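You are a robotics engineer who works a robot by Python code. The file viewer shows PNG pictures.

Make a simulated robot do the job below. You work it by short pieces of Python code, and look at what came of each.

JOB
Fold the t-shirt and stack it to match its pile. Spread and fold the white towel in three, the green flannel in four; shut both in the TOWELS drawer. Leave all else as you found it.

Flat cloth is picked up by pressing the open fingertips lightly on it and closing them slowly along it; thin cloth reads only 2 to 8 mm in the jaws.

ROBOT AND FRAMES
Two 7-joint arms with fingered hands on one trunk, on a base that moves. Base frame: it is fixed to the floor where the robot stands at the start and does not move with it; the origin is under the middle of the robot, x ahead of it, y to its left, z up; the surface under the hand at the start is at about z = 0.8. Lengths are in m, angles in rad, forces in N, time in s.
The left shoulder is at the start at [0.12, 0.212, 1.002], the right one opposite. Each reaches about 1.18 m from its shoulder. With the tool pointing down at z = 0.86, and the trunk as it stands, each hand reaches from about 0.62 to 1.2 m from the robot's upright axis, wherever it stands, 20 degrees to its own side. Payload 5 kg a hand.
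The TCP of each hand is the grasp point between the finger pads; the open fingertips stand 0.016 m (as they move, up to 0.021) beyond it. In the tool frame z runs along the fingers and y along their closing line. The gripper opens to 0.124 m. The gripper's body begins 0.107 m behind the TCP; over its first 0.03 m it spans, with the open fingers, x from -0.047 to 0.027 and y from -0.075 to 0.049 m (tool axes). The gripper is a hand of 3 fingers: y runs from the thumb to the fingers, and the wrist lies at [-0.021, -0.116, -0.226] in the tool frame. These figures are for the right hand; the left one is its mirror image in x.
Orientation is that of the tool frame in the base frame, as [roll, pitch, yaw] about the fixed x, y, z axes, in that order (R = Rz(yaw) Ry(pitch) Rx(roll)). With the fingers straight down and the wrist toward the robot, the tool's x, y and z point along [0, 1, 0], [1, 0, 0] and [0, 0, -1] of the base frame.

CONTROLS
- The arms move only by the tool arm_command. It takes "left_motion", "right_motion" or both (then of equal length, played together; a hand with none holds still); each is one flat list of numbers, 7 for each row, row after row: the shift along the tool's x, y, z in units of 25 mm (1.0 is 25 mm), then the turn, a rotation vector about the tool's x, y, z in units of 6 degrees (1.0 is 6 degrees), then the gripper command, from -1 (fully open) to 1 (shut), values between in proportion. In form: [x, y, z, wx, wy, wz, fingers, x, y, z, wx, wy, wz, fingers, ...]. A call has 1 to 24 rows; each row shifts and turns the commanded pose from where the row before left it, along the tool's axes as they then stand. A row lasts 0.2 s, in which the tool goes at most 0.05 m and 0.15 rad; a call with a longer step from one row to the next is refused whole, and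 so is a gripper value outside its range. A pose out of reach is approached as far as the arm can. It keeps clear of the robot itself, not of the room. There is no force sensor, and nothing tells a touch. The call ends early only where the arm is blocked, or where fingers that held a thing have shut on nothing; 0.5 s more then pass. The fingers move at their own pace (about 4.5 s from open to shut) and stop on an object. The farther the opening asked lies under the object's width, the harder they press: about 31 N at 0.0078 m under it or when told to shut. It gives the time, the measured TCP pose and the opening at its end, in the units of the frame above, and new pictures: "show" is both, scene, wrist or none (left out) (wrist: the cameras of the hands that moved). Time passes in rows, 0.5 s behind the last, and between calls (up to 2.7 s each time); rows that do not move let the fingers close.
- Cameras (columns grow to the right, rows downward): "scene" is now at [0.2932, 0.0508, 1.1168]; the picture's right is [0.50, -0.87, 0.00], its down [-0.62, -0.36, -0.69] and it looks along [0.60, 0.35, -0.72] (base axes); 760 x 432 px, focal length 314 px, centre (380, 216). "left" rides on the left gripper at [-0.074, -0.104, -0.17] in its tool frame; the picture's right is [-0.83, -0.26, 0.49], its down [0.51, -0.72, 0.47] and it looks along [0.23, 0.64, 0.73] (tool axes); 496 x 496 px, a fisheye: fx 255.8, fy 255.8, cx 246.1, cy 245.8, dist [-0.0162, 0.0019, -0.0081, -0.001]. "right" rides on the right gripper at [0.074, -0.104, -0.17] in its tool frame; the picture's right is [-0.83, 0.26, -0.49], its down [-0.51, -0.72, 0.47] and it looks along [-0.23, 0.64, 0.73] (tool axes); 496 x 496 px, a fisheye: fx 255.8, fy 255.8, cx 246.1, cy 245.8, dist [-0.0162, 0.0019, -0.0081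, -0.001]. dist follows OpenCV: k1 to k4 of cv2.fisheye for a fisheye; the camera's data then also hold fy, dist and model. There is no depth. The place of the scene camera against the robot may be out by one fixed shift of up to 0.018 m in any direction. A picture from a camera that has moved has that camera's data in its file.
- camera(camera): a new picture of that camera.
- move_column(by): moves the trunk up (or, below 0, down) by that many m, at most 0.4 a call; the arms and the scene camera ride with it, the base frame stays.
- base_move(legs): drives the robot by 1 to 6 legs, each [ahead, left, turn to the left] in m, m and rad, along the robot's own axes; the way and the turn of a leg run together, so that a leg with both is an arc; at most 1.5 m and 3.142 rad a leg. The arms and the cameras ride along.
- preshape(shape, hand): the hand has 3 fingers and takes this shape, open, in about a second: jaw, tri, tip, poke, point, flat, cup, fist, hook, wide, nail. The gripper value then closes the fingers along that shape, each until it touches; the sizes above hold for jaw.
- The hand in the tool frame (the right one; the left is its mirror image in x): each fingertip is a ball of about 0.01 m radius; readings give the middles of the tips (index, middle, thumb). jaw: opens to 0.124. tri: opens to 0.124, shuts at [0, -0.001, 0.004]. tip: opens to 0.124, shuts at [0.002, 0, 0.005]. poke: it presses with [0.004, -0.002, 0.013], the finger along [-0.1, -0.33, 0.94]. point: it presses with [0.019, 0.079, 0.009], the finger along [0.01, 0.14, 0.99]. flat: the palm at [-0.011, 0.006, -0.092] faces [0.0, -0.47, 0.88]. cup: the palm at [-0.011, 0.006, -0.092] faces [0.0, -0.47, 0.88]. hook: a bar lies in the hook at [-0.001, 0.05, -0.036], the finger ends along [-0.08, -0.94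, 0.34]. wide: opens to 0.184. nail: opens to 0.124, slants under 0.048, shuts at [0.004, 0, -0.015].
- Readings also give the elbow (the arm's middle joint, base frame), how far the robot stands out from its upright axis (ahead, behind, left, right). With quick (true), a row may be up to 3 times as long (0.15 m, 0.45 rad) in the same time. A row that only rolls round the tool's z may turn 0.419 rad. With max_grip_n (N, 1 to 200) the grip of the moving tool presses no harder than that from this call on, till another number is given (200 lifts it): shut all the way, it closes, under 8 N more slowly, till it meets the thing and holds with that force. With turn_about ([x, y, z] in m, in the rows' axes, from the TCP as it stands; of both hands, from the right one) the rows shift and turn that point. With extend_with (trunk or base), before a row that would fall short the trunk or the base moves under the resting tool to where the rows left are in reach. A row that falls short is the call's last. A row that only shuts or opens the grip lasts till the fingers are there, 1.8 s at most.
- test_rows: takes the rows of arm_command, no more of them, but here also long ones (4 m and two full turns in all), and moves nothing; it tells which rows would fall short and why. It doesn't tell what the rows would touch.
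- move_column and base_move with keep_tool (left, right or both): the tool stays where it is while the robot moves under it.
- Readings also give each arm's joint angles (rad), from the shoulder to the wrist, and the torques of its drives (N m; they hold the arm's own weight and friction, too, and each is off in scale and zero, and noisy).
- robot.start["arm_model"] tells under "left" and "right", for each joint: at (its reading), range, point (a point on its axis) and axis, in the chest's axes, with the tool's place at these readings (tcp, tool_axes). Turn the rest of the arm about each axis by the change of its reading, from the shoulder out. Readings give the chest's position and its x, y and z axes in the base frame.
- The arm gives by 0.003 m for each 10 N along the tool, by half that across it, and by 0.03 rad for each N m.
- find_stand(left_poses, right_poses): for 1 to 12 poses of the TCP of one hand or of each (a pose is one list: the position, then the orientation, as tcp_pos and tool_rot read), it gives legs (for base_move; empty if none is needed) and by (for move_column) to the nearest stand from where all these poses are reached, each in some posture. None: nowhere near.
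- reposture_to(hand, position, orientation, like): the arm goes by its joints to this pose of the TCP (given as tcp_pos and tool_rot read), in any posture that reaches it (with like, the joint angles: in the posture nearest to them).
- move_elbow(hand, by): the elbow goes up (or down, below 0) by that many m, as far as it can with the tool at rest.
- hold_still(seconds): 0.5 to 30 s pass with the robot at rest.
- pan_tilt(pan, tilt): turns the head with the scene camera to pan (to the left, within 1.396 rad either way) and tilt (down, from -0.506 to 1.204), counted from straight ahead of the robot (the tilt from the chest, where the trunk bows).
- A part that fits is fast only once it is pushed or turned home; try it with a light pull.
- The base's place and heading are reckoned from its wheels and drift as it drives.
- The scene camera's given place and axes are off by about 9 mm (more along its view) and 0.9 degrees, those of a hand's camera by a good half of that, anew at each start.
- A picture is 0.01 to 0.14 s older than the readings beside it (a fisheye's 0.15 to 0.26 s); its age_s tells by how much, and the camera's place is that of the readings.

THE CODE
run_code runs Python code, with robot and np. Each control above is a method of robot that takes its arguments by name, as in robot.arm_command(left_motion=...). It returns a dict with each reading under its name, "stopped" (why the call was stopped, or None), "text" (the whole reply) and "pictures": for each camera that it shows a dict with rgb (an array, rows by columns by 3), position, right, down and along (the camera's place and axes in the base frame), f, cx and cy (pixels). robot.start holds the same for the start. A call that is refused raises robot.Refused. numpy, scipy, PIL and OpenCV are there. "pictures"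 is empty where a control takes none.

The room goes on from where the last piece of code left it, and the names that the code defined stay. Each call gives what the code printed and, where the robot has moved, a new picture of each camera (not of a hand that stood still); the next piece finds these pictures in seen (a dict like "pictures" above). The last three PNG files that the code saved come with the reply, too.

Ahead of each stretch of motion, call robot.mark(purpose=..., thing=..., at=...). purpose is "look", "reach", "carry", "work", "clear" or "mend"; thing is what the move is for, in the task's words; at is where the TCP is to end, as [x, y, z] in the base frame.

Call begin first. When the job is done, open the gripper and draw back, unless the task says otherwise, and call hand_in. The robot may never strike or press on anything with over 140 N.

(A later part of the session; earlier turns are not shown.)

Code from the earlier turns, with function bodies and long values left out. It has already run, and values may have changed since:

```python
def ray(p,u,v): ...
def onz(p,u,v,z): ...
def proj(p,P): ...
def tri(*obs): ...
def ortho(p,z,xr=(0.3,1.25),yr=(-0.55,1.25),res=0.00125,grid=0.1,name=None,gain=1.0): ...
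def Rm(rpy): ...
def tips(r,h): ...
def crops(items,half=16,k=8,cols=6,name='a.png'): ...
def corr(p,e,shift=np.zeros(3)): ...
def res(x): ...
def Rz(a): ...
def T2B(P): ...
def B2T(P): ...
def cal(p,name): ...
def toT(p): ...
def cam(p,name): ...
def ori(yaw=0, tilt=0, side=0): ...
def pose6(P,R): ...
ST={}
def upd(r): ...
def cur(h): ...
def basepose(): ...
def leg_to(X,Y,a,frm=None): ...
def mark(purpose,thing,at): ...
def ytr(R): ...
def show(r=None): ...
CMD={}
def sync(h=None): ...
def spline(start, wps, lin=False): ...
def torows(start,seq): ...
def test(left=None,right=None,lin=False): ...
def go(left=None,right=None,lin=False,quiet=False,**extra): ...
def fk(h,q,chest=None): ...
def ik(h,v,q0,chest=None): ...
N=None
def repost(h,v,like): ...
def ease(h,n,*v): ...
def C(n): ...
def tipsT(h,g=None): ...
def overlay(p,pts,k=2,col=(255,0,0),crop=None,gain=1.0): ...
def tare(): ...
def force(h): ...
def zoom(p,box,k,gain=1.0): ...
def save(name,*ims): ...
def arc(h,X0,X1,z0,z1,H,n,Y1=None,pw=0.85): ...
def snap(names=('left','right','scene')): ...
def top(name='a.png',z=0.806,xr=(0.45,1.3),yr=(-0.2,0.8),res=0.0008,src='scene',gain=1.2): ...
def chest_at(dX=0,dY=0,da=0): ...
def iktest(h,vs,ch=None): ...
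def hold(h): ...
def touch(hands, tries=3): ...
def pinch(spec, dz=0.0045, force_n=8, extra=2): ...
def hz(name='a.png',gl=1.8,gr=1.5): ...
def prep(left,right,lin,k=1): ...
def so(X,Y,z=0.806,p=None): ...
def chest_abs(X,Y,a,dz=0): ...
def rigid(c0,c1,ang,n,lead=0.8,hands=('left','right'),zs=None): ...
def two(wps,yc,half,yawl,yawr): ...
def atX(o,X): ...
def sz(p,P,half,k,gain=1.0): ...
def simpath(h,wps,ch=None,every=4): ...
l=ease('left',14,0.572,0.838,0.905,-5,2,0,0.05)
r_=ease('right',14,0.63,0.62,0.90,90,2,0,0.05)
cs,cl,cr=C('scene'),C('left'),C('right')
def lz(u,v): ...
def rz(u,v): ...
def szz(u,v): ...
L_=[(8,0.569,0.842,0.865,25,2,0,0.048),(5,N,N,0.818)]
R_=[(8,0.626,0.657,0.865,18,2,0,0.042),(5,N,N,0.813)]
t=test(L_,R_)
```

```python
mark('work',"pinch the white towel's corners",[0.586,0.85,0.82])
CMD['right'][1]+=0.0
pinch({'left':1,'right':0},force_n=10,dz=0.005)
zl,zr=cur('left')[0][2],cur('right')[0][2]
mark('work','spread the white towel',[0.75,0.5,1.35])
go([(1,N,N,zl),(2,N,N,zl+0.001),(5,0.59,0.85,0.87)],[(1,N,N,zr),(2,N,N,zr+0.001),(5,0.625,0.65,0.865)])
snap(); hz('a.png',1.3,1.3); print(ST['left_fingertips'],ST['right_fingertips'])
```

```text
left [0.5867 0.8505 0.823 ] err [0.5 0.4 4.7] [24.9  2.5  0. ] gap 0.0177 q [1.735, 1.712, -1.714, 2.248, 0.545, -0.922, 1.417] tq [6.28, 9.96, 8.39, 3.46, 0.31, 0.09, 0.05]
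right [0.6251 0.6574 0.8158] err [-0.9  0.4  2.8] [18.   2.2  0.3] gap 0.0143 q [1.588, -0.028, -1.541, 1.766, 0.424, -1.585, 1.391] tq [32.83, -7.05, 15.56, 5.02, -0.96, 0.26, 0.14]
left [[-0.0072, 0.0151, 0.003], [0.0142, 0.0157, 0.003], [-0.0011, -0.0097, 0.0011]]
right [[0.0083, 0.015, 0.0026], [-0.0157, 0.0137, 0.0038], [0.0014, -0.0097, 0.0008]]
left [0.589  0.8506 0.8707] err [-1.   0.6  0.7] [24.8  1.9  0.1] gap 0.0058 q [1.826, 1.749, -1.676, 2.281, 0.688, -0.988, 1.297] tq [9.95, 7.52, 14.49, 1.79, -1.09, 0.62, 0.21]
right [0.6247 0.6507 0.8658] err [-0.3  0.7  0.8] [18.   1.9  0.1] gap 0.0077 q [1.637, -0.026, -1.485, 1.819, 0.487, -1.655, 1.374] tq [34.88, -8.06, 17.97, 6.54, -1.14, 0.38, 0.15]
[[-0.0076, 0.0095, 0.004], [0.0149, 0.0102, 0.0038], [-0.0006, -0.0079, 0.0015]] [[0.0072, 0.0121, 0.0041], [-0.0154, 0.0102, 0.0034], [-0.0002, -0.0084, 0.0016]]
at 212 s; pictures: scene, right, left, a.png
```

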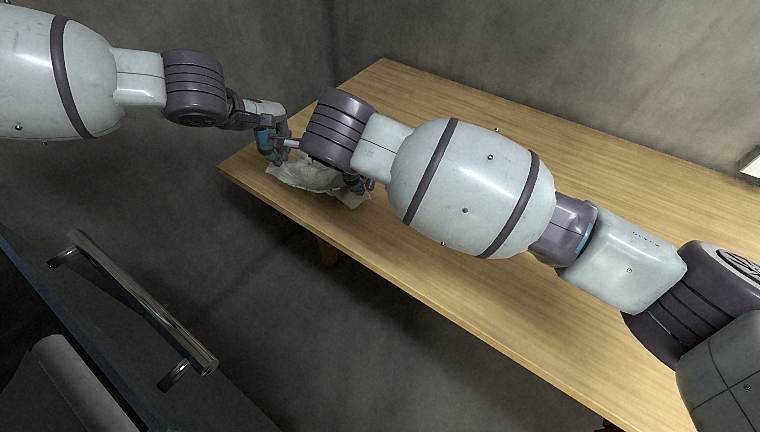

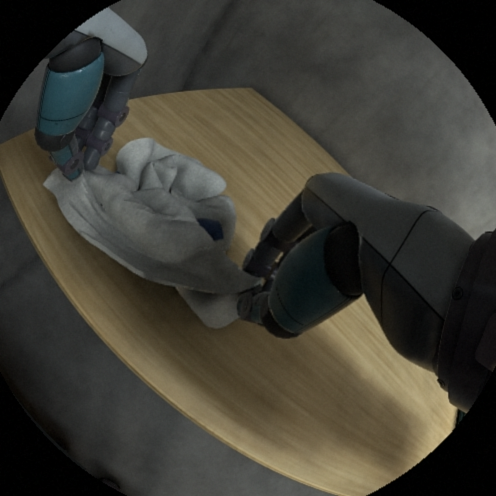

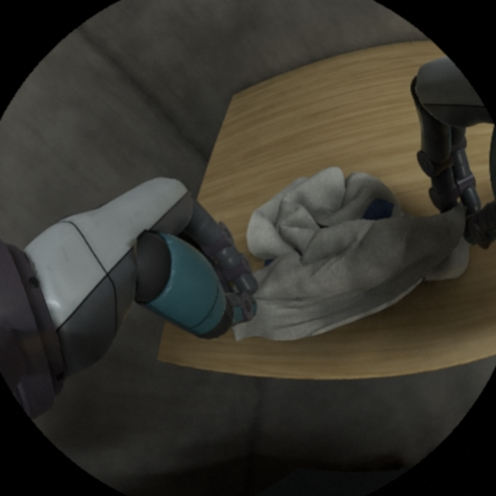

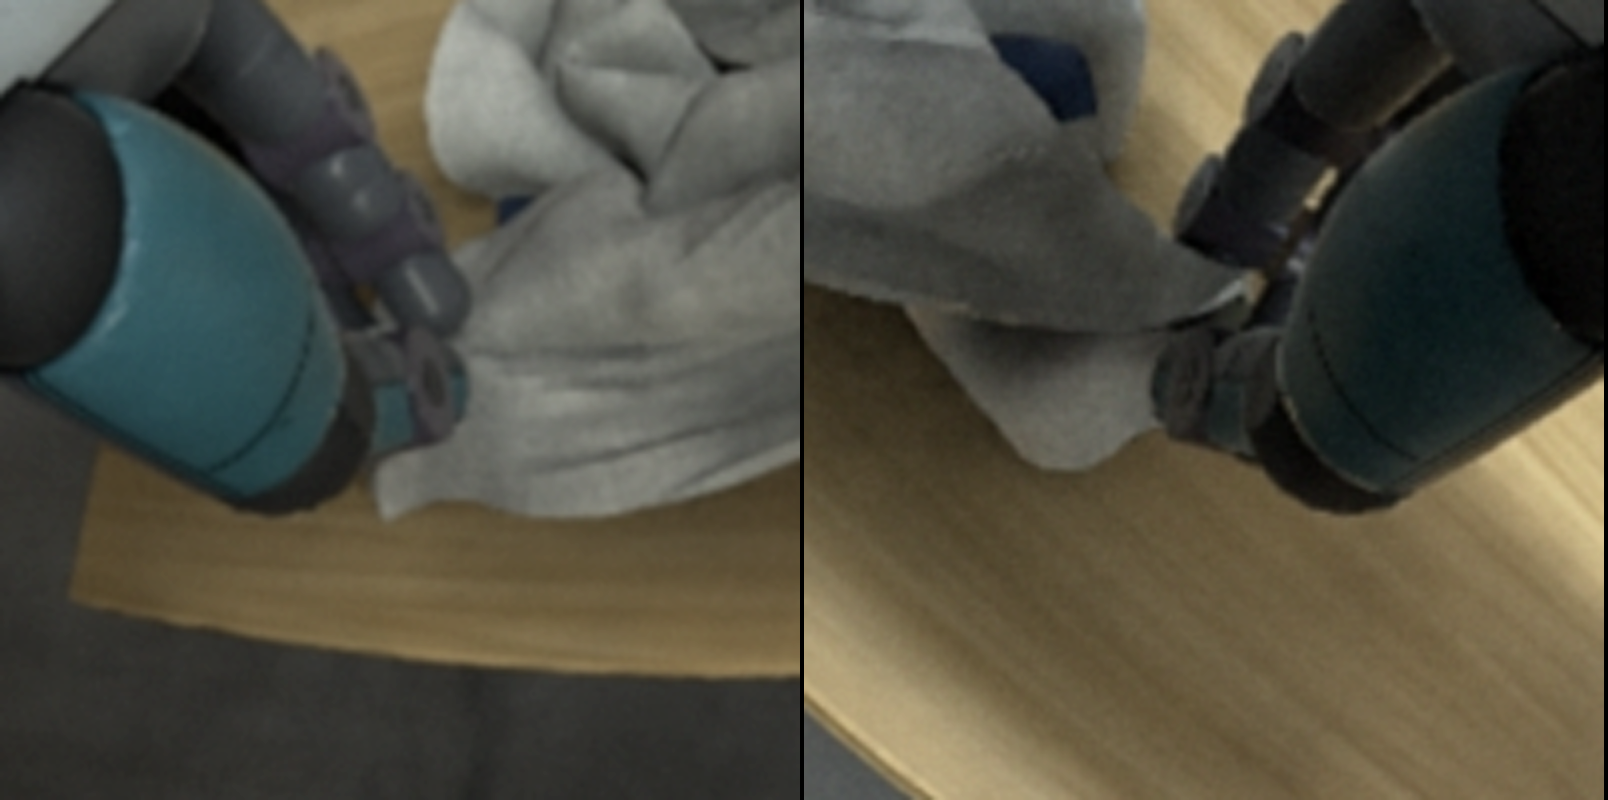

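```python
snap()
print(CMD); print(basepose())
save('a.png',seen['scene']['rgb'])
save('b.png',seen['left']['rgb'],seen['right']['rgb'])
```

```text
{'left': array([ 0.59,  0.85,  0.87, 25.  ,  2.  ,  0.  ,  0.  ]), 'right': array([ 0.625,  0.65 ,  0.865, 18.   ,  2.   ,  0.   ,  0.   ])}
[0.0618 0.3228 0.    ]
at 212 s; pictures: a.png, b.png
```

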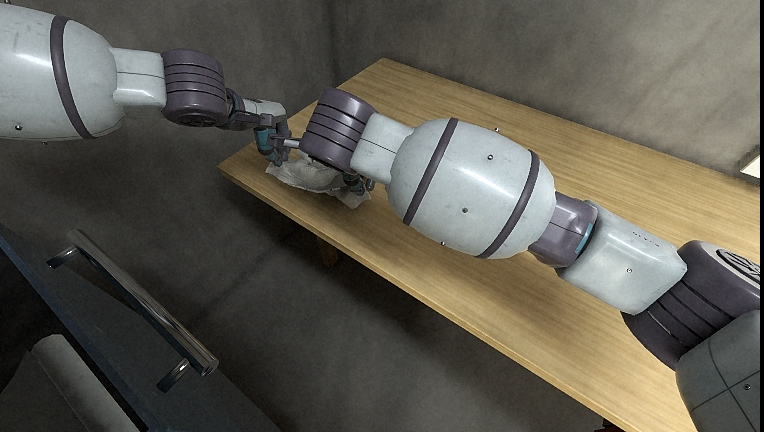

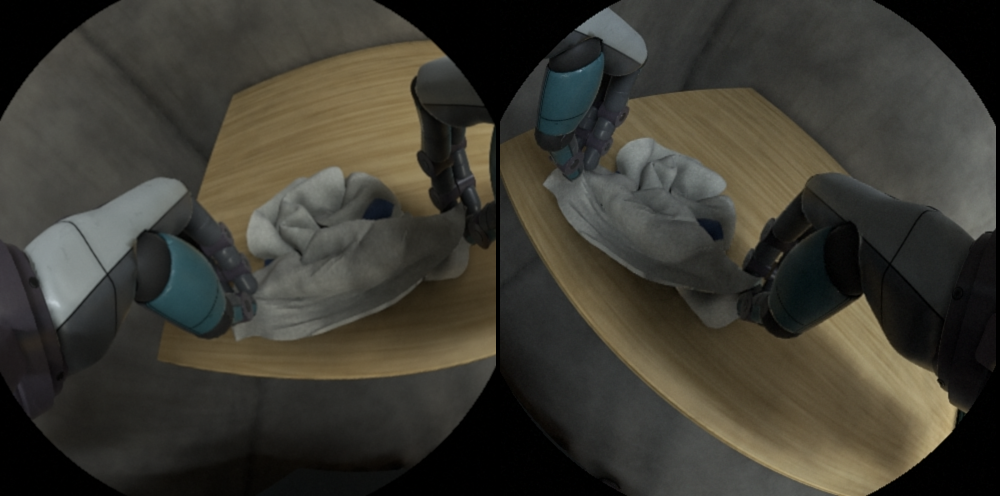

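```python
Lw=[(6,0.645,0.825,1.02,14,12,0),(8,0.795,0.665,1.24,-4,28,0),(7,0.92,0.538,1.35,-12,38,0)]
Rw=[(6,0.67,0.612,1.02,13,12,0),(8,0.80,0.437,1.24,4,28,0),(7,0.92,0.302,1.35,0,38,0)]
t=test(Lw,Rw)
print(simpath('left',Lw)); print(simpath('right',Rw))
print(ST['left_elbow'] if 'left_elbow' in ST else list(ST.keys()))
print(C('scene')['position'])
```

```text
left max step [0.043 0.058] 21
right max step [0.043 0.043] 21
every row is in reach
left fingertips at the last pose, as now bent (base frame): [[0.872, 0.615, 1.352], [0.876, 0.639, 1.353], [0.859, 0.625, 1.343]]
right fingertips at the last pose, as now bent (base frame): [[0.898, 0.398, 1.355], [0.898, 0.375, 1.354], [0.881, 0.389, 1.344]]
l [ 0.62  0.84  0.97 17.9   8.48  0.  ] [ 1.91  1.77 -1.54  2.32  0.81 -1.    1.12] 0.0 elb [0.08 1.01 1.23]
l [ 0.68  0.8   1.08  9.49 15.91  0.  ] [ 2.01  1.69 -1.4   2.3   0.94 -1.02  0.96] 0.0 elb [0.12 1.01 1.23]
l [ 0.76  0.71  1.19 -0.25 24.31  0.  ] [ 2.12  1.46 -1.29  2.21  0.99 -1.07  0.89] 0.0 elb [0.23 1.01 1.23]
l [ 0.83  0.63  1.28 -6.87 31.2   0.  ] [ 2.18  1.23 -1.25  2.07  0.97 -1.05  0.85] 0.0 elb [0.33 0.97 1.25]
l [  0.9    0.56   1.34 -11.28  36.8    0.  ] [ 2.22  1.02 -1.24  1.9   0.92 -1.    0.83] 0.0 elb [0.42 0.92 1.27]
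l [  0.92   0.54   1.35 -12.    38.     0.  ] [ 2.22  0.97 -1.24  1.85  0.9  -0.98  0.83] 0.0 elb [0.43 0.91 1.27]
None
r [ 0.65  0.63  0.97 14.83  8.48  0.  ] [ 1.74 -0.01 -1.4   1.9   0.49 -1.76  1.39] 0.0 elb [0.59 0.15 1.07]
r [ 0.7   0.58  1.08 10.81 15.91  0.  ] [ 1.86  0.06 -1.29  1.96  0.5  -1.83  1.36] 0.0 elb [0.61 0.11 1.13]
r [ 0.76  0.48  1.19  5.9  24.31  0.  ] [ 1.98  0.23 -1.18  2.    0.52 -1.82  1.27] 0.0 elb [0.61 0.03 1.19]
r [ 0.83  0.4   1.28  2.57 31.2   0.  ] [ 2.05  0.37 -1.11  1.95  0.51 -1.72  1.17] 0.0 elb [ 0.6  -0.03  1.22]
r [ 0.9   0.32  1.34  0.36 36.8   0.  ] [ 2.09  0.47 -1.07  1.85  0.49 -1.56  1.06] 0.0 elb [ 0.58 -0.08  1.24]
r [ 0.92  0.3   1.35  0.   38.    0.  ] [ 2.09  0.49 -1.06  1.82  0.48 -1.52  1.04] 0.0 elb [ 0.58 -0.09  1.24]
None
[-0.0042, 1.0171, 1.2259]
[0.2795 0.3752 1.3297]
at 212 s; pictures: scene
```

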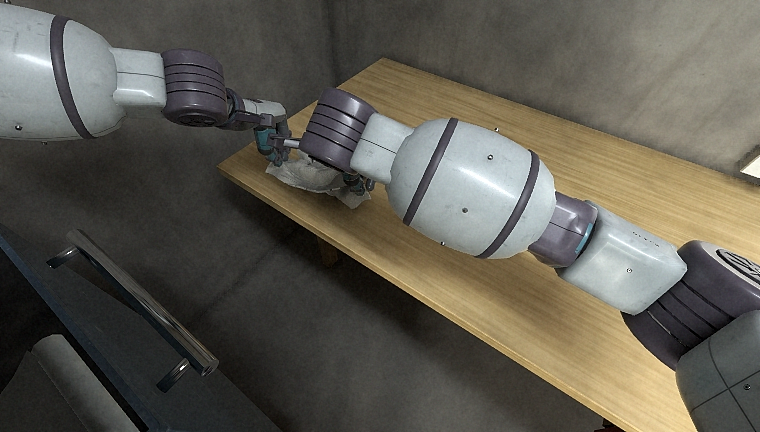

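```python
Lw=[(6,0.645,0.825,1.02,14,12,0),(8,0.795,0.662,1.24,-4,28,0),(7,0.92,0.534,1.35,-12,38,0)]
Rw=[(6,0.67,0.615,1.02,13,12,0),(8,0.80,0.44,1.24,4,28,0),(7,0.92,0.306,1.35,0,38,0)]
mark('work','spread the white towel',[0.92,0.42,1.35])
r=go(Lw,Rw)
upd(robot.pan_tilt(pan=0.15,tilt=0.45)); sync()
print(CMD)
```

```text
left [0.9196 0.534  1.3498] err [-0.4  0.  -0.2] [-11.8  38.1  -0.2] gap 0.0046 q [2.203, 0.965, -1.213, 1.855, 0.892, -0.995, 0.831] tq [36.67, -3.23, 16.44, -3.11, -1.32, 1.52, 0.35]
right [0.9205 0.3065 1.3504] err [0.5 0.5 0.4] [-0.1 38.1  0.1] gap 0.0077 q [2.161, 0.52, -1.159, 1.815, 0.525, -1.485, 1.11] tq [41.89, -0.7, 18.5, -1.65, -1.7, 0.97, 0.32]
{'left': array([  0.9198,   0.534 ,   1.3495, -11.7715,  38.0209,  -0.2182,   0.    ]), 'right': array([ 0.9206,  0.3064,  1.3503, -0.0905, 38.0783,  0.0728,  0.    ])}
at 219 s; pictures: scene, right, left
```

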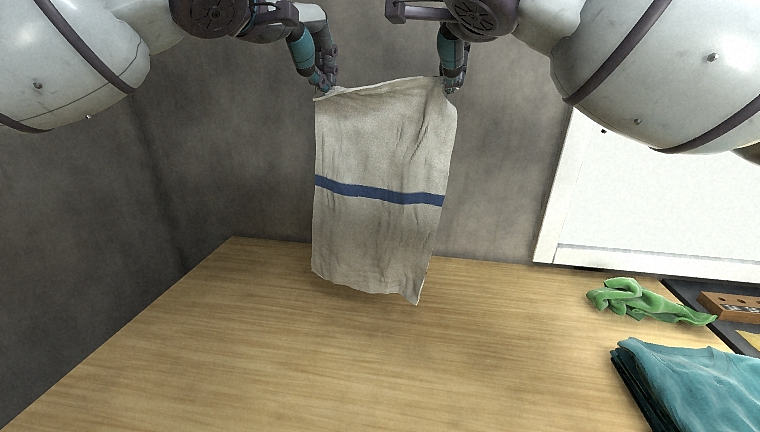

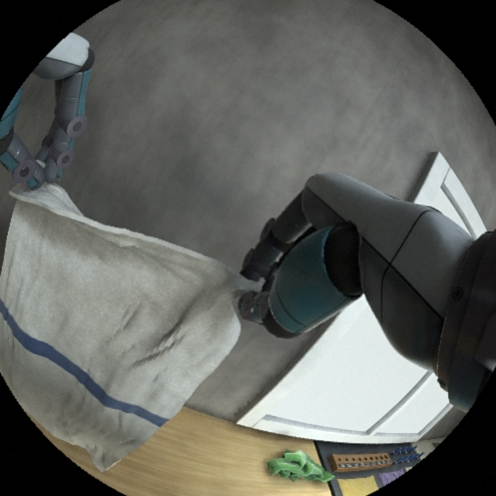

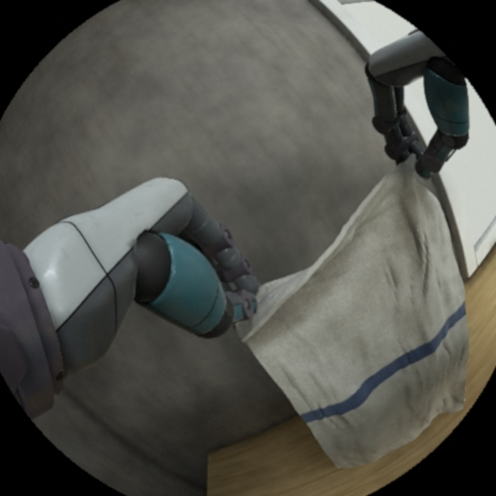

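```python
snap()
save('a.png',zoom(seen['scene'],(280,50,480,320),4,1.1))
save('b.png',zoom(seen['left'],(200,120,496,496),2.5,1.6),zoom(seen['right'],(0,120,296,496),2.5,1.3))
```

```text
at 221 s; pictures: a.png, b.png
```

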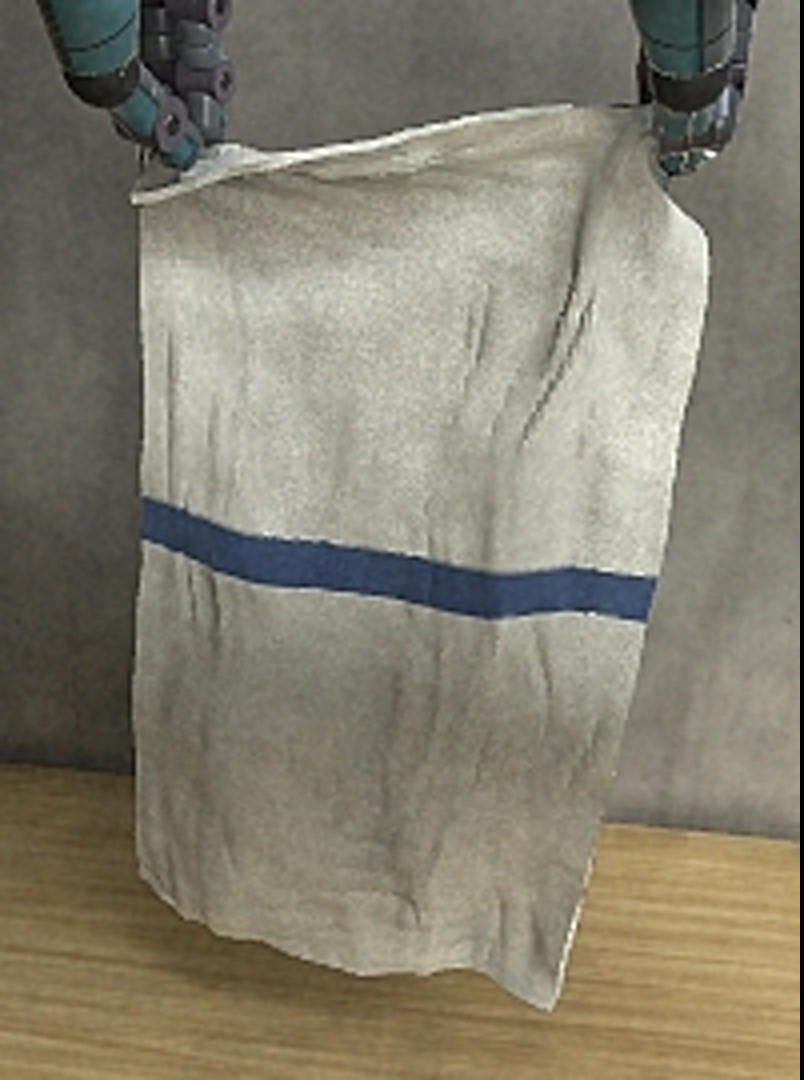

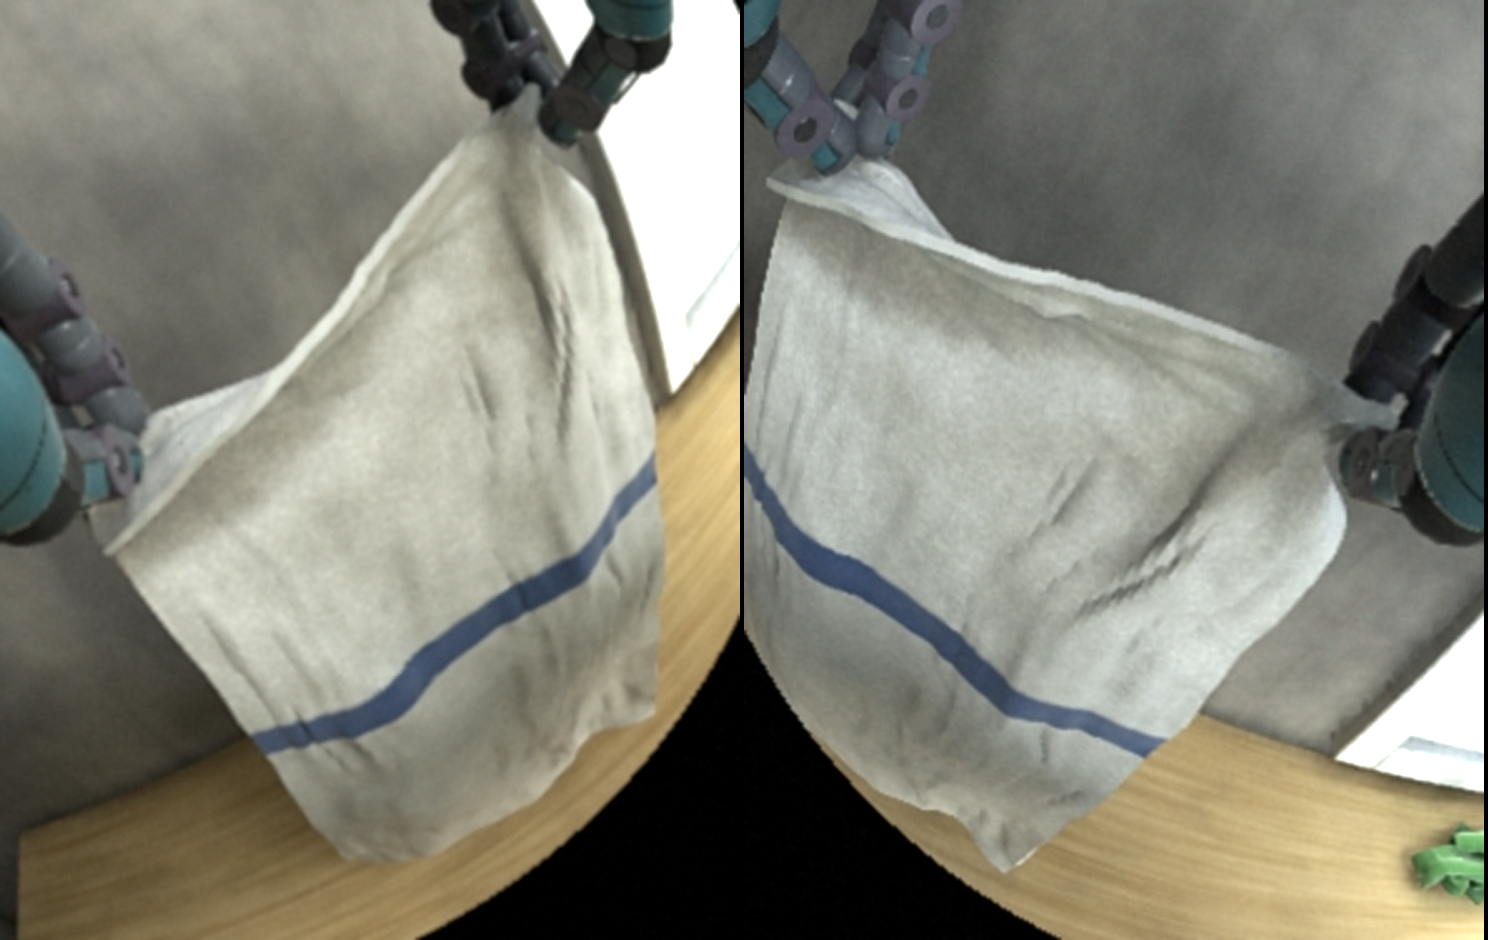

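```python
S,Lc,Rc=C('scene'),C('left'),C('right')
for n,o in dict(BR=[(S,418,302),(Rc,105.6,468),(Lc,462,404.8)],BL=[(S,315,268.75),(Lc,338,463)],SL=[(S,315.5,179.5),(Lc,304.8,418)],SR=[(S,443,199.5),(Lc,462,308.8),(Rc,163.2,418.8)],TL=[(S,313.75,99.5),(Lc,242,340),(Rc,9.6,193.2)]).items():
    print(n,tri(*o))
print(tipsT('left'),tipsT('right'))
```

```text
BR (array([0.9087, 0.3283, 0.8767]), [0.001, 0.0022, 0.0023])
BL (array([0.9769, 0.6024, 0.8914]), [0.0013, 0.0013])
SL (array([0.9368, 0.5677, 1.1542]), [0.0005, 0.0005])
SR (array([0.9333, 0.2974, 1.1285]), [0.0031, 0.0035, 0.0028])
TL (array([0.9115, 0.5519, 1.3176]), [0.0018, 0.0027, 0.0027])
[[0.9278 0.5235 1.3512]
 [0.9329 0.5475 1.3525]
 [0.9153 0.5336 1.3453]] [[0.933  0.3156 1.3559]
 [0.9307 0.291  1.3539]
 [0.9148 0.306  1.3445]]
at 221 s; pictures: none, as the robot has not moved
```

```python
Lw=[(8,0.61,0.534,1.295,-12,15,0),(3,0.675,0.534,1.245,-12,13,0),(7,0.86,0.536,1.07,-12,8,0),(6,1.02,0.538,0.915,-12,4,0),(4,1.085,0.538,0.85,-12,2,0)]
Rw=[(8,0.62,0.304,1.315,0,15,0),(3,0.685,0.304,1.262,0,13,0),(7,0.875,0.304,1.08,0,8,0),(6,1.04,0.304,0.918,0,4,0),(4,1.11,0.304,0.85,0,2,0)]
t=test(Lw,Rw)
simpath('left',Lw); simpath('right',Rw)
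print([ (j['range']) for j in robot.start['arm_model']['left']['joints']] if 'joints' in robot.start['arm_model']['left'] else robot.start['arm_model']['left'].keys())
```

```text
left max step [0.047 0.046] 46
right max step [0.045 0.046] 46
every row is in reach
left fingertips at the last pose, as now bent (base frame): [[1.036, 0.631, 0.847], [1.04, 0.656, 0.847], [1.022, 0.641, 0.849]]
right fingertips at the last pose, as now bent (base frame): [[1.087, 0.42, 0.847], [1.086, 0.395, 0.847], [1.067, 0.409, 0.849]]
l [  0.68   0.53   1.33 -11.94  23.01  -0.06] [ 2.35  1.16 -1.13  2.27  1.27 -1.39  0.94] 0.0 elb [0.35 0.96 1.29]
l [  0.61   0.53   1.3  -12.    15.     0.  ] [ 2.38  1.21 -1.12  2.38  1.43 -1.49  0.99] 0.0 elb [0.33 0.97 1.29]
l [  0.7    0.53   1.22 -12.    12.3    0.  ] [ 2.24  1.16 -1.23  2.27  1.26 -1.37  0.93] 0.0 elb [0.36 0.96 1.27]
l [  0.81   0.54   1.12 -12.     9.41   0.  ] [ 2.09  1.06 -1.34  2.06  1.1  -1.22  0.85] 0.0 elb [0.41 0.94 1.23]
l [  0.92   0.54   1.02 -12.     6.6    0.  ] [ 1.97  0.91 -1.42  1.76  1.04 -1.05  0.74] 0.0 elb [0.46 0.89 1.19]
l [  1.02   0.54   0.92 -12.     4.     0.  ] [ 1.89  0.72 -1.46  1.36  1.08 -0.9   0.56] 0.0 elb [0.52 0.82 1.15]
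l [  1.08   0.54   0.85 -12.     2.     0.  ] [ 1.84  0.54 -1.45  1.    1.18 -0.81  0.35] 0.0 elb [0.56 0.75 1.12]
r [ 0.69  0.3   1.34 -0.03 23.03  0.02] [ 2.24  0.54 -1.01  2.19  0.95 -1.97  1.3 ] 0.0 elb [ 0.56 -0.11  1.31]
r [ 0.62  0.3   1.32  0.   15.    0.  ] [ 2.35  0.58 -1.07  2.27  1.23 -1.98  1.49] 0.0 elb [ 0.54 -0.12  1.35]
r [ 0.71  0.3   1.24  0.   12.3   0.  ] [ 2.22  0.61 -1.19  2.17  1.05 -1.82  1.38] 0.0 elb [ 0.54 -0.14  1.29]
r [0.82 0.3  1.13 0.   9.41 0.  ] [ 2.08  0.6  -1.31  1.97  0.89 -1.61  1.27] 0.0 elb [ 0.55 -0.13  1.23]
r [0.93 0.3  1.02 0.   6.6  0.  ] [ 1.96  0.52 -1.39  1.66  0.8  -1.37  1.15] 0.0 elb [ 0.57 -0.1   1.18]
r [1.04 0.3  0.92 0.   4.   0.  ] [ 1.88  0.37 -1.42  1.24  0.8  -1.14  0.98] 0.0 elb [ 0.59 -0.03  1.14]
r [1.11 0.3  0.85 0.   2.   0.  ] [ 1.84  0.18 -1.42  0.8   0.87 -0.96  0.77] 0.0 elb [0.61 0.06 1.11]
dict_keys(['at', 'range', 'point', 'axis', 'slides', 'tcp', 'tool_axes'])
at 221 s; pictures: scene
```

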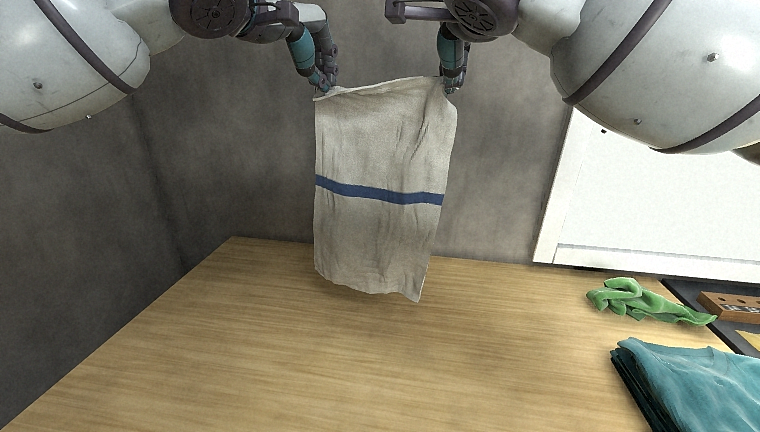

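```python
mark('work','spread the white towel',[1.10,0.42,0.85])
r=go(ease('left',10,0.60,0.534,1.297,-12,15,0),ease('right',10,0.615,0.304,1.315,0,15,0))
assert not r['stopped']
Lw=[(4,0.675,0.534,1.248,-12,13,0),(7,0.86,0.536,1.07,-12,8,0),(6,1.02,0.538,0.915,-12,4,0),(5,1.085,0.538,0.85,-12,2,0)]
Rw=[(4,0.69,0.304,1.264,0,13,0),(7,0.877,0.304,1.08,0,8,0),(6,1.04,0.304,0.918,0,4,0),(5,1.11,0.304,0.85,0,2,0)]
r=go(Lw,Rw)
upd(robot.pan_tilt(pan=0.1,tilt=0.8))
snap(); top('a.png',0.806,(0.5,1.25),(0.1,0.75))
```

```text
left [0.5991 0.5352 1.2979] err [-0.9  1.2  0.9] [-12.2  14.8   0.2] gap 0.0046 q [2.41, 1.223, -1.124, 2.395, 1.456, -1.503, 0.991] tq [20.72, -8.74, 10.46, -9.09, -1.47, 0.9, 0.25]
right [0.6139 0.3035 1.3164] err [-1.1 -0.5  1.4] [ 0.1 14.9  0.1] gap 0.0075 q [2.58, 0.651, -1.304, 2.281, 1.337, -1.78, 1.56] tq [29.64, -3.25, 13.92, -10.31, -1.5, -0.04, 0.16]
left [1.0842 0.54   0.8502] err [-0.8  2.   0.2] [-12.1   1.9   0.3] gap 0.0046 q [1.845, 0.543, -1.452, 1.011, 1.18, -0.817, 0.353] tq [52.1, 3.35, 13.61, 1.88, -0.37, 1.32, 0.28]
right [1.1085 0.3045 0.8503] err [-1.5  0.5  0.3] [0.2 1.8 0.1] gap 0.0075 q [1.927, 0.188, -1.628, 0.812, 1.035, -0.892, 0.836] tq [53.32, 0.59, 14.76, -0.79, -0.56, 1.03, 0.21]
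at 231 s; pictures: scene, right, left, a.png
```

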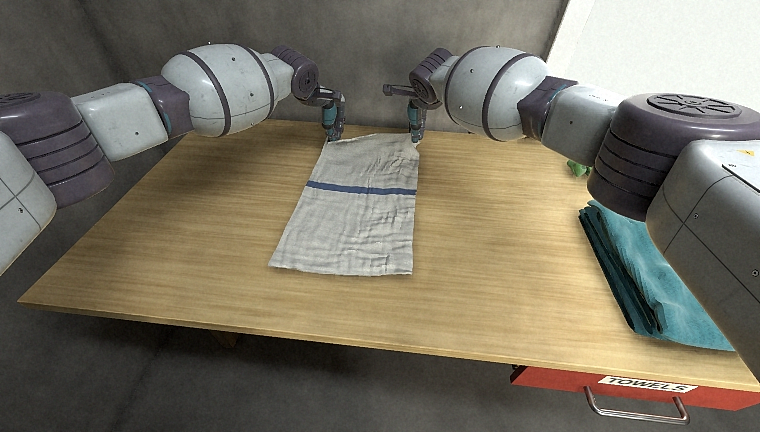

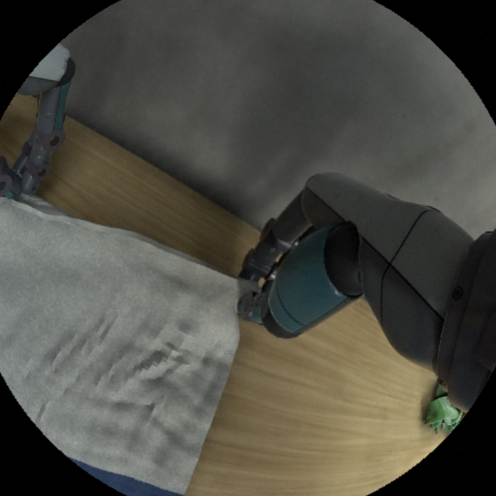

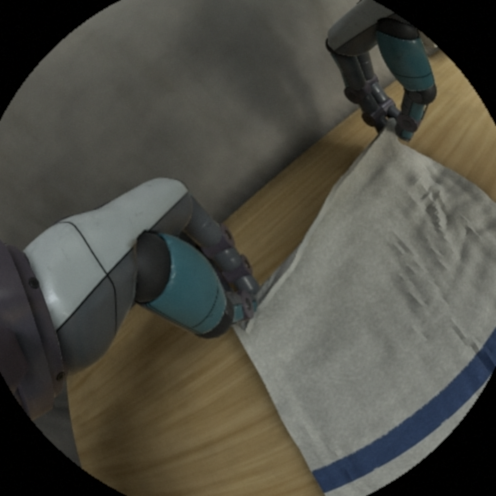

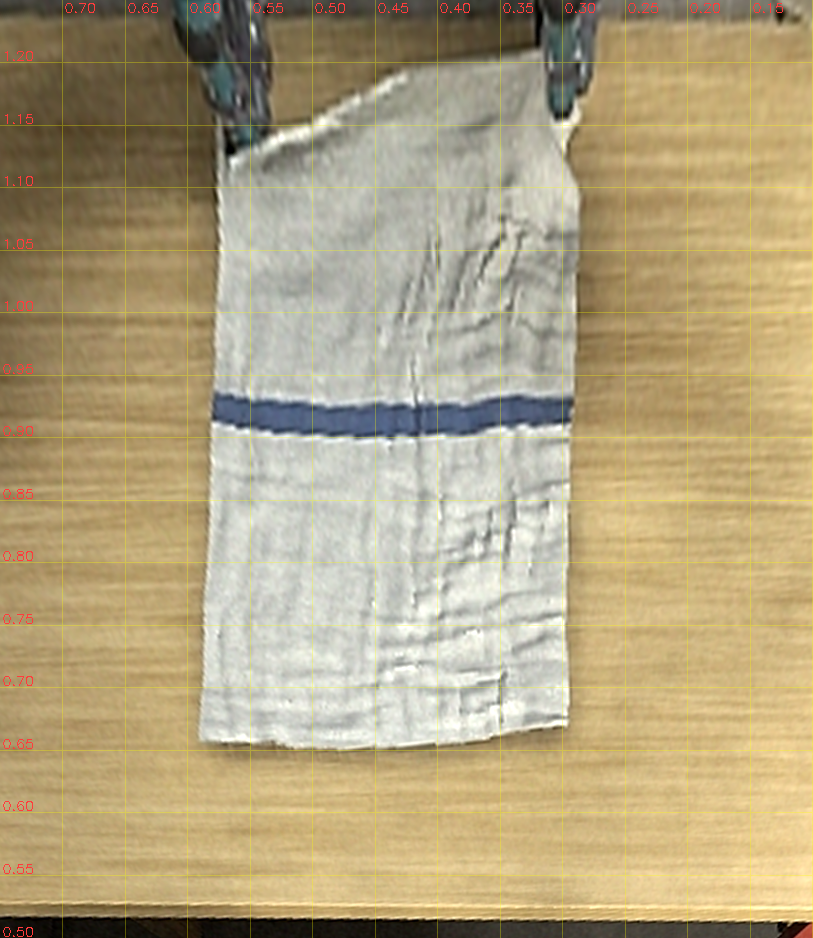

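```python
save('a.png',zoom(seen['scene'],(310,105,440,175),10,1.1))
save('b.png',zoom(seen['left'],(330,80,450,200),6,2.0),zoom(seen['right'],(180,240,300,360),6,1.6))
save('c.png',zoom(seen['left'],(200,250,320,370),6,2.0),zoom(seen['right'],(0,130,120,250),6,1.6))
```

```text
at 231 s; pictures: a.png, b.png, c.png
```

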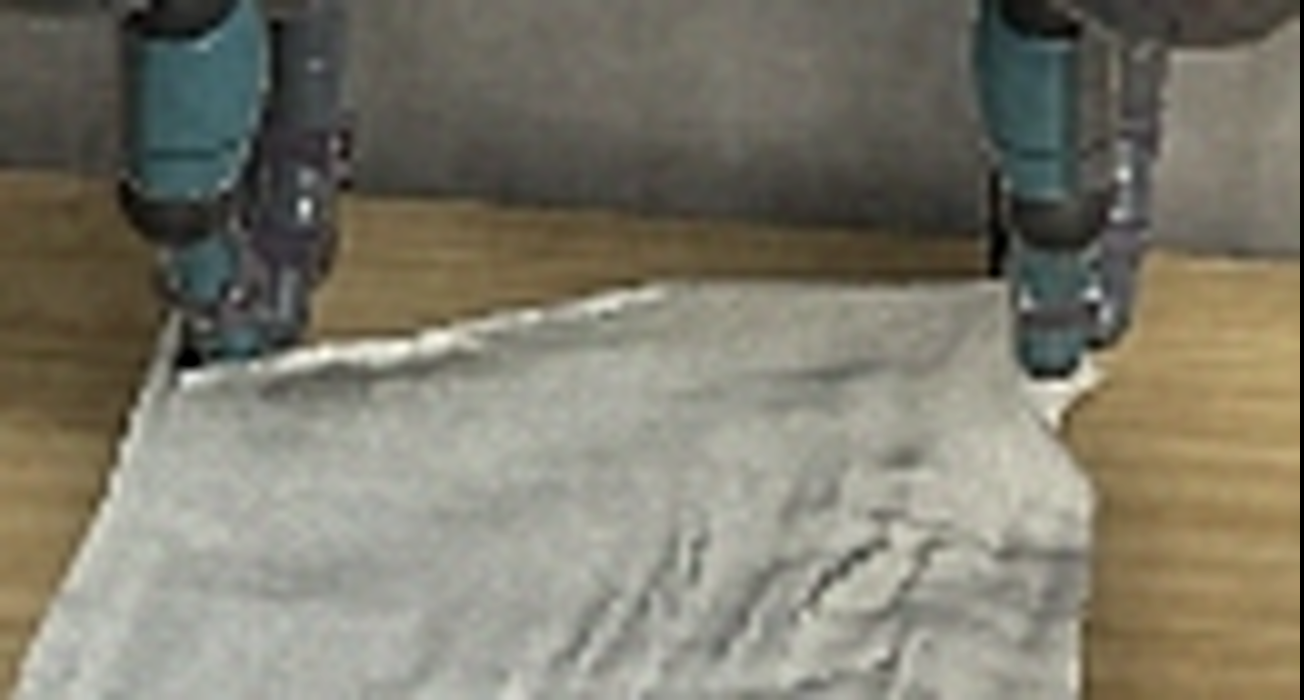

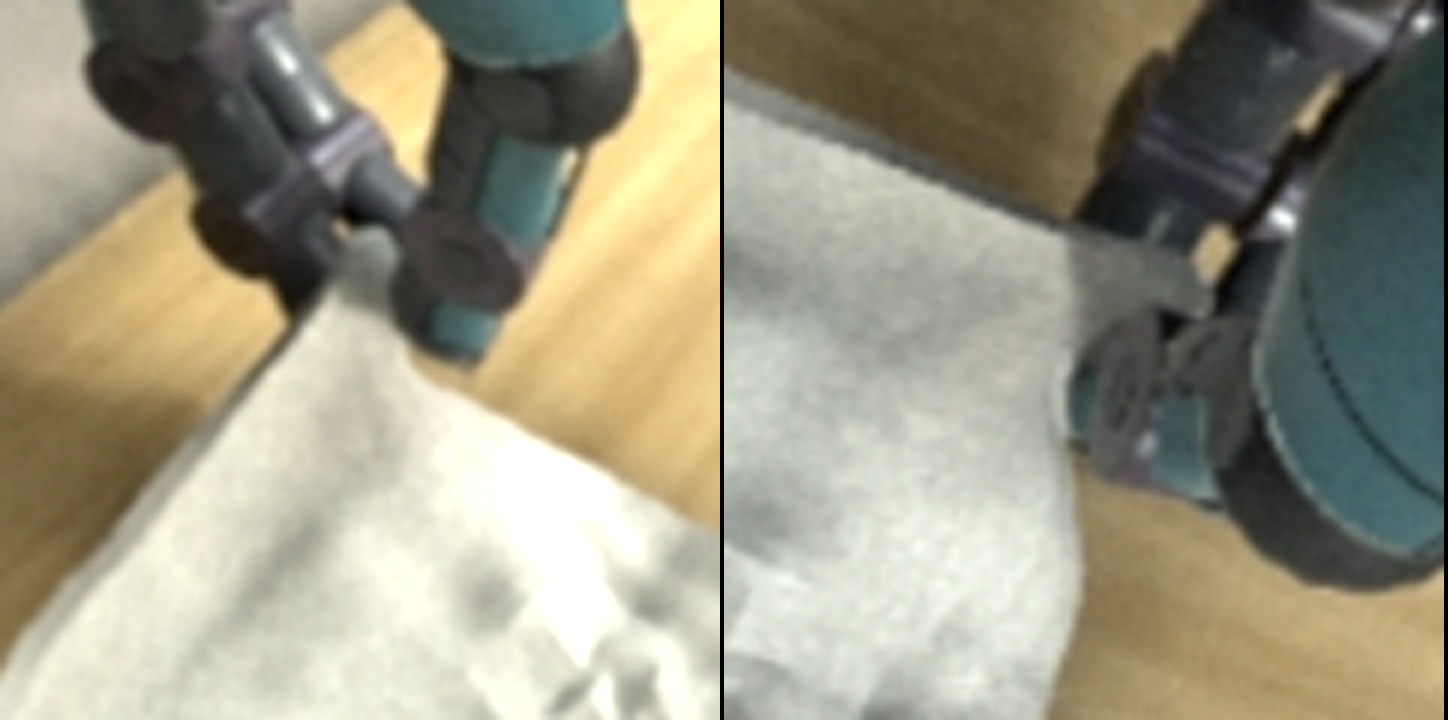

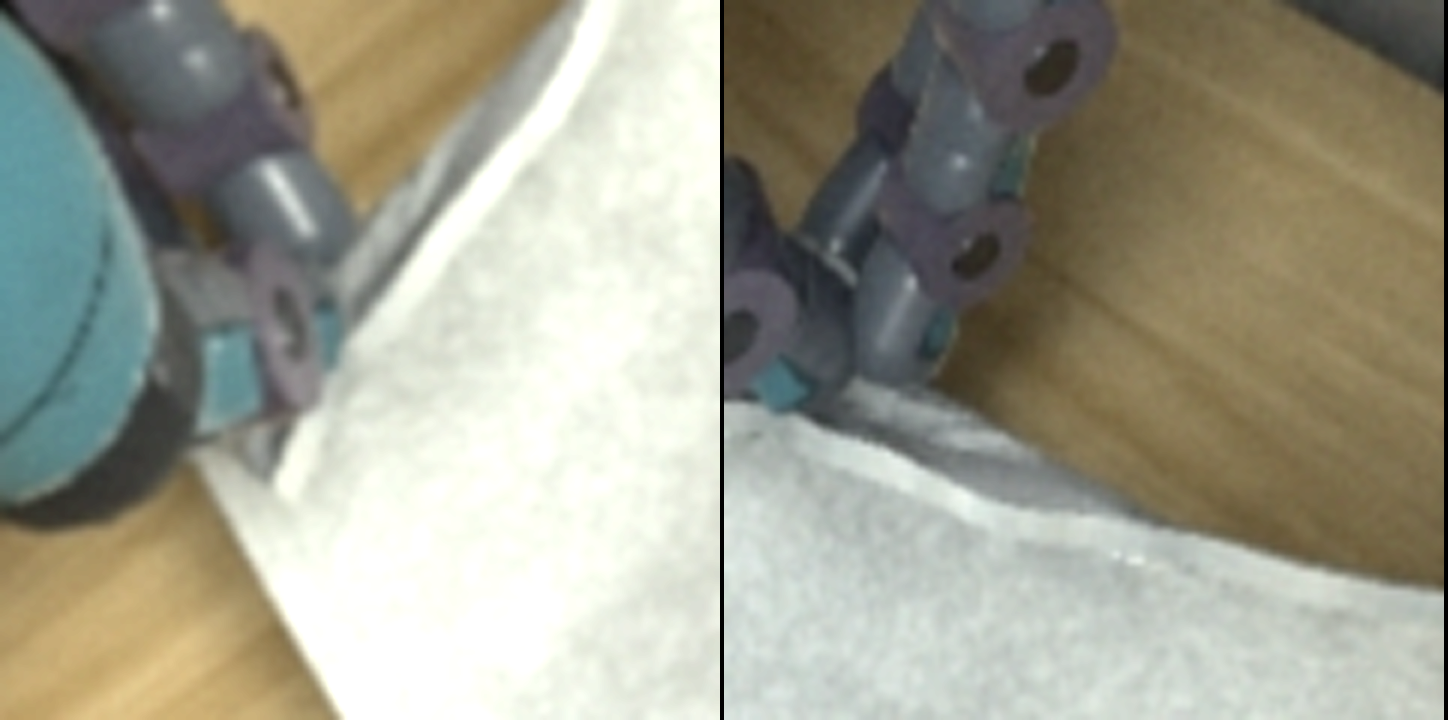

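```python
mark('work','fold the white towel in three',[0.88,0.44,0.86])
Lw=[(4,1.04,0.543,0.905,-12,6,0),(4,0.965,0.55,0.915,-10,14,0),(5,0.895,0.554,0.865,-8,22,0)]
Rw=[(4,1.055,0.308,0.91,0,6,0),(4,0.97,0.312,0.92,0,14,0),(5,0.89,0.315,0.865,0,22,0)]
t=test(Lw,Rw); assert 'short' not in t
r=go(Lw,Rw)
snap(); top('a.png',0.81,(0.55,1.15),(0.15,0.7),0.0007)
save('b.png',sz(C('scene'),[0.9,0.43,0.83],95,6,1.1))
```

```text
left max step [0.021 0.04 ] 13
right max step [0.023 0.039] 13
every row is in reach
left fingertips at the last pose, as now bent (base frame): [[0.845, 0.631, 0.866], [0.848, 0.655, 0.865], [0.832, 0.638, 0.861]]
right fingertips at the last pose, as now bent (base frame): [[0.866, 0.409, 0.866], [0.866, 0.385, 0.865], [0.847, 0.398, 0.86]]
left [0.8949 0.5562 0.8653] err [-0.1  2.2  0.3] [-8.4 21.8  0.1] gap 0.0044 q [1.62, 1.004, -1.391, 1.883, 0.358, -0.803, 1.171] tq [35.06, 9.38, 17.04, 3.84, -1.19, 0.62, 0.27]
right [0.8884 0.3156 0.8659] err [-1.6  0.6  0.9] [ 0.2 21.8 -0.1] gap 0.0077 q [1.897, 0.56, -1.749, 1.843, 0.284, -1.243, 1.63] tq [41.02, 1.81, 19.39, 2.39, -1.53, -0.01, 0.24]
box (266, 91, 456, 281) k 6
at 235 s; pictures: scene, right, left, a.png, b.png
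```

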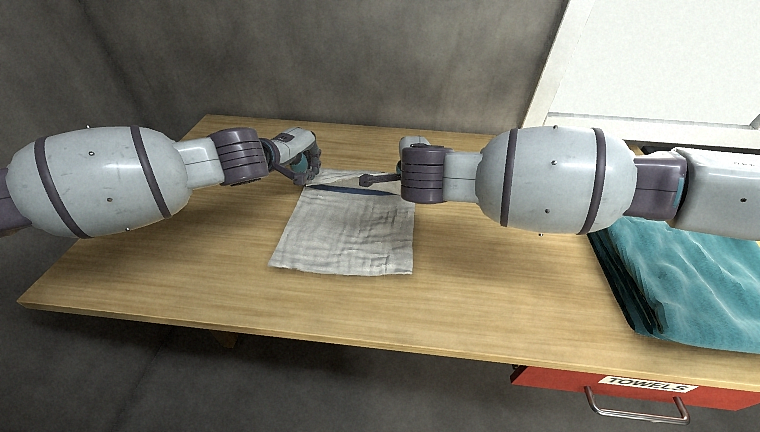

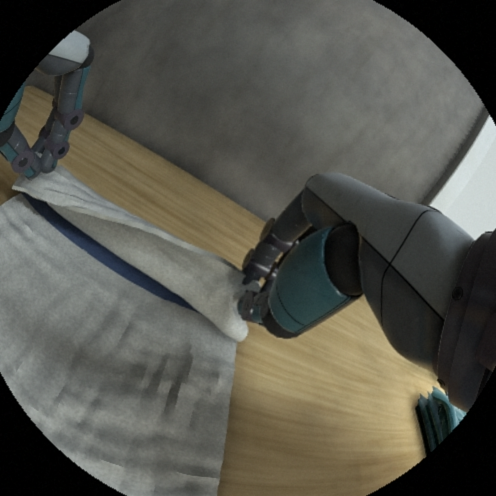

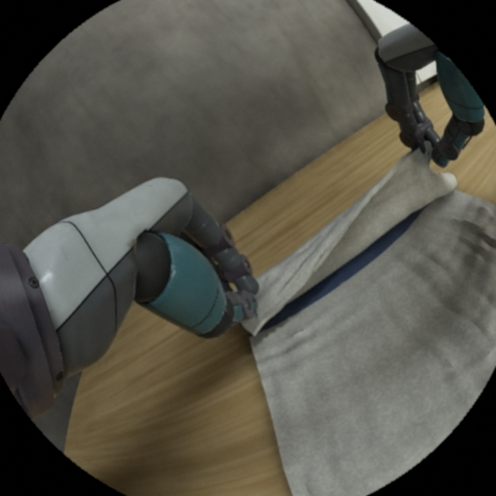

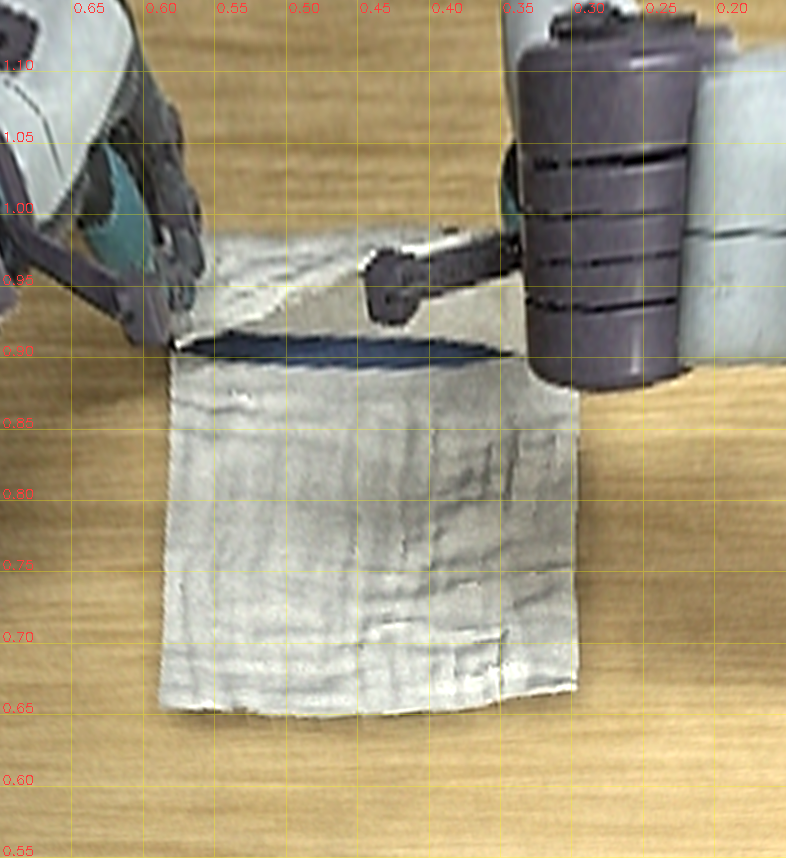

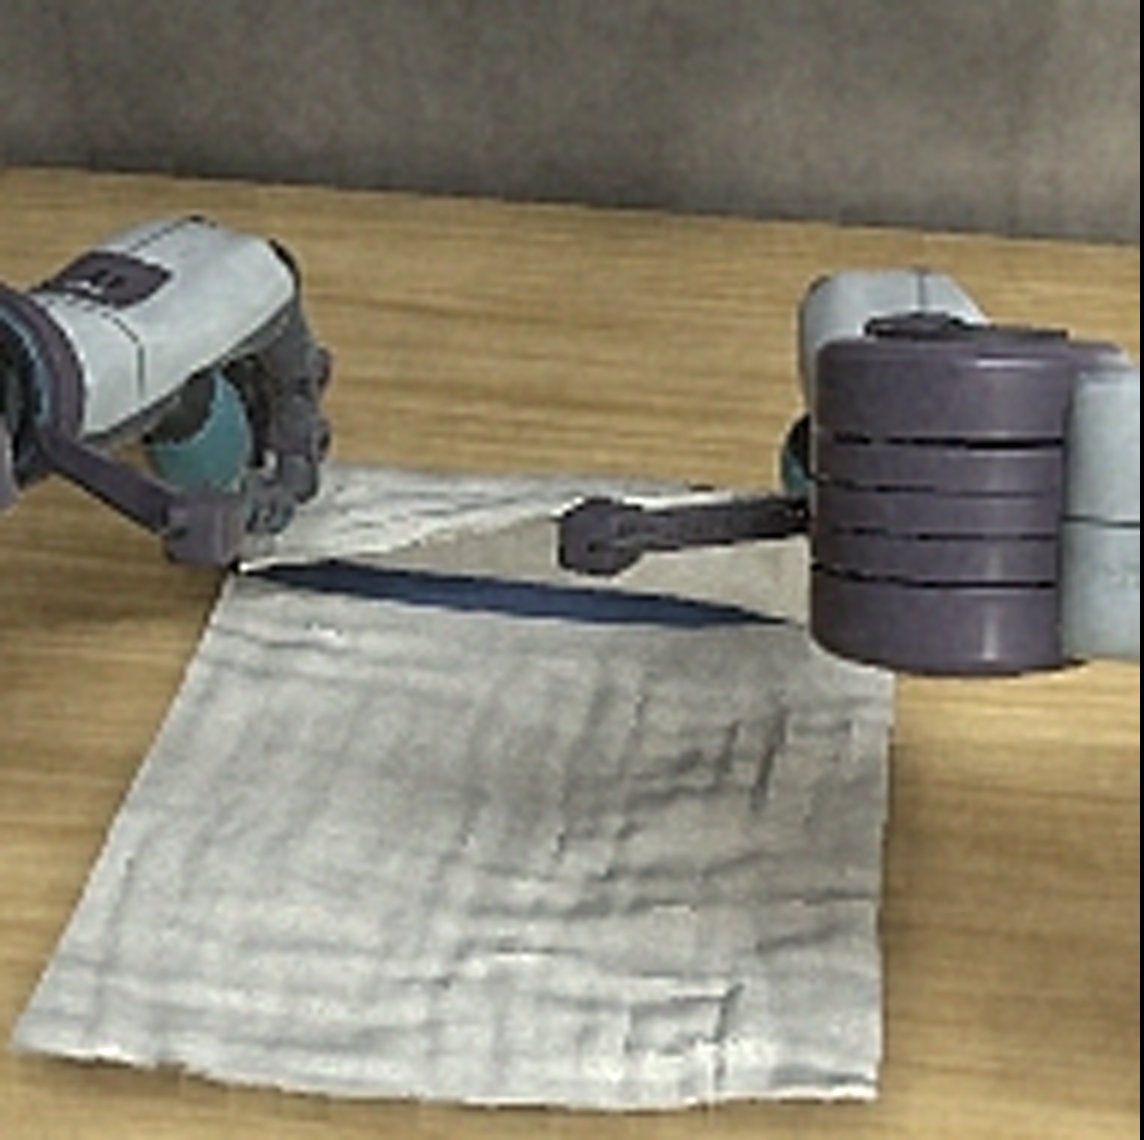

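```python
save('a.png',zoom(seen['right'],(0,140,280,380),4.5,1.4))
save('b.png',zoom(seen['left'],(220,120,496,380),4.5,1.7))
```

```text
at 235 s; pictures: a.png, b.png
```

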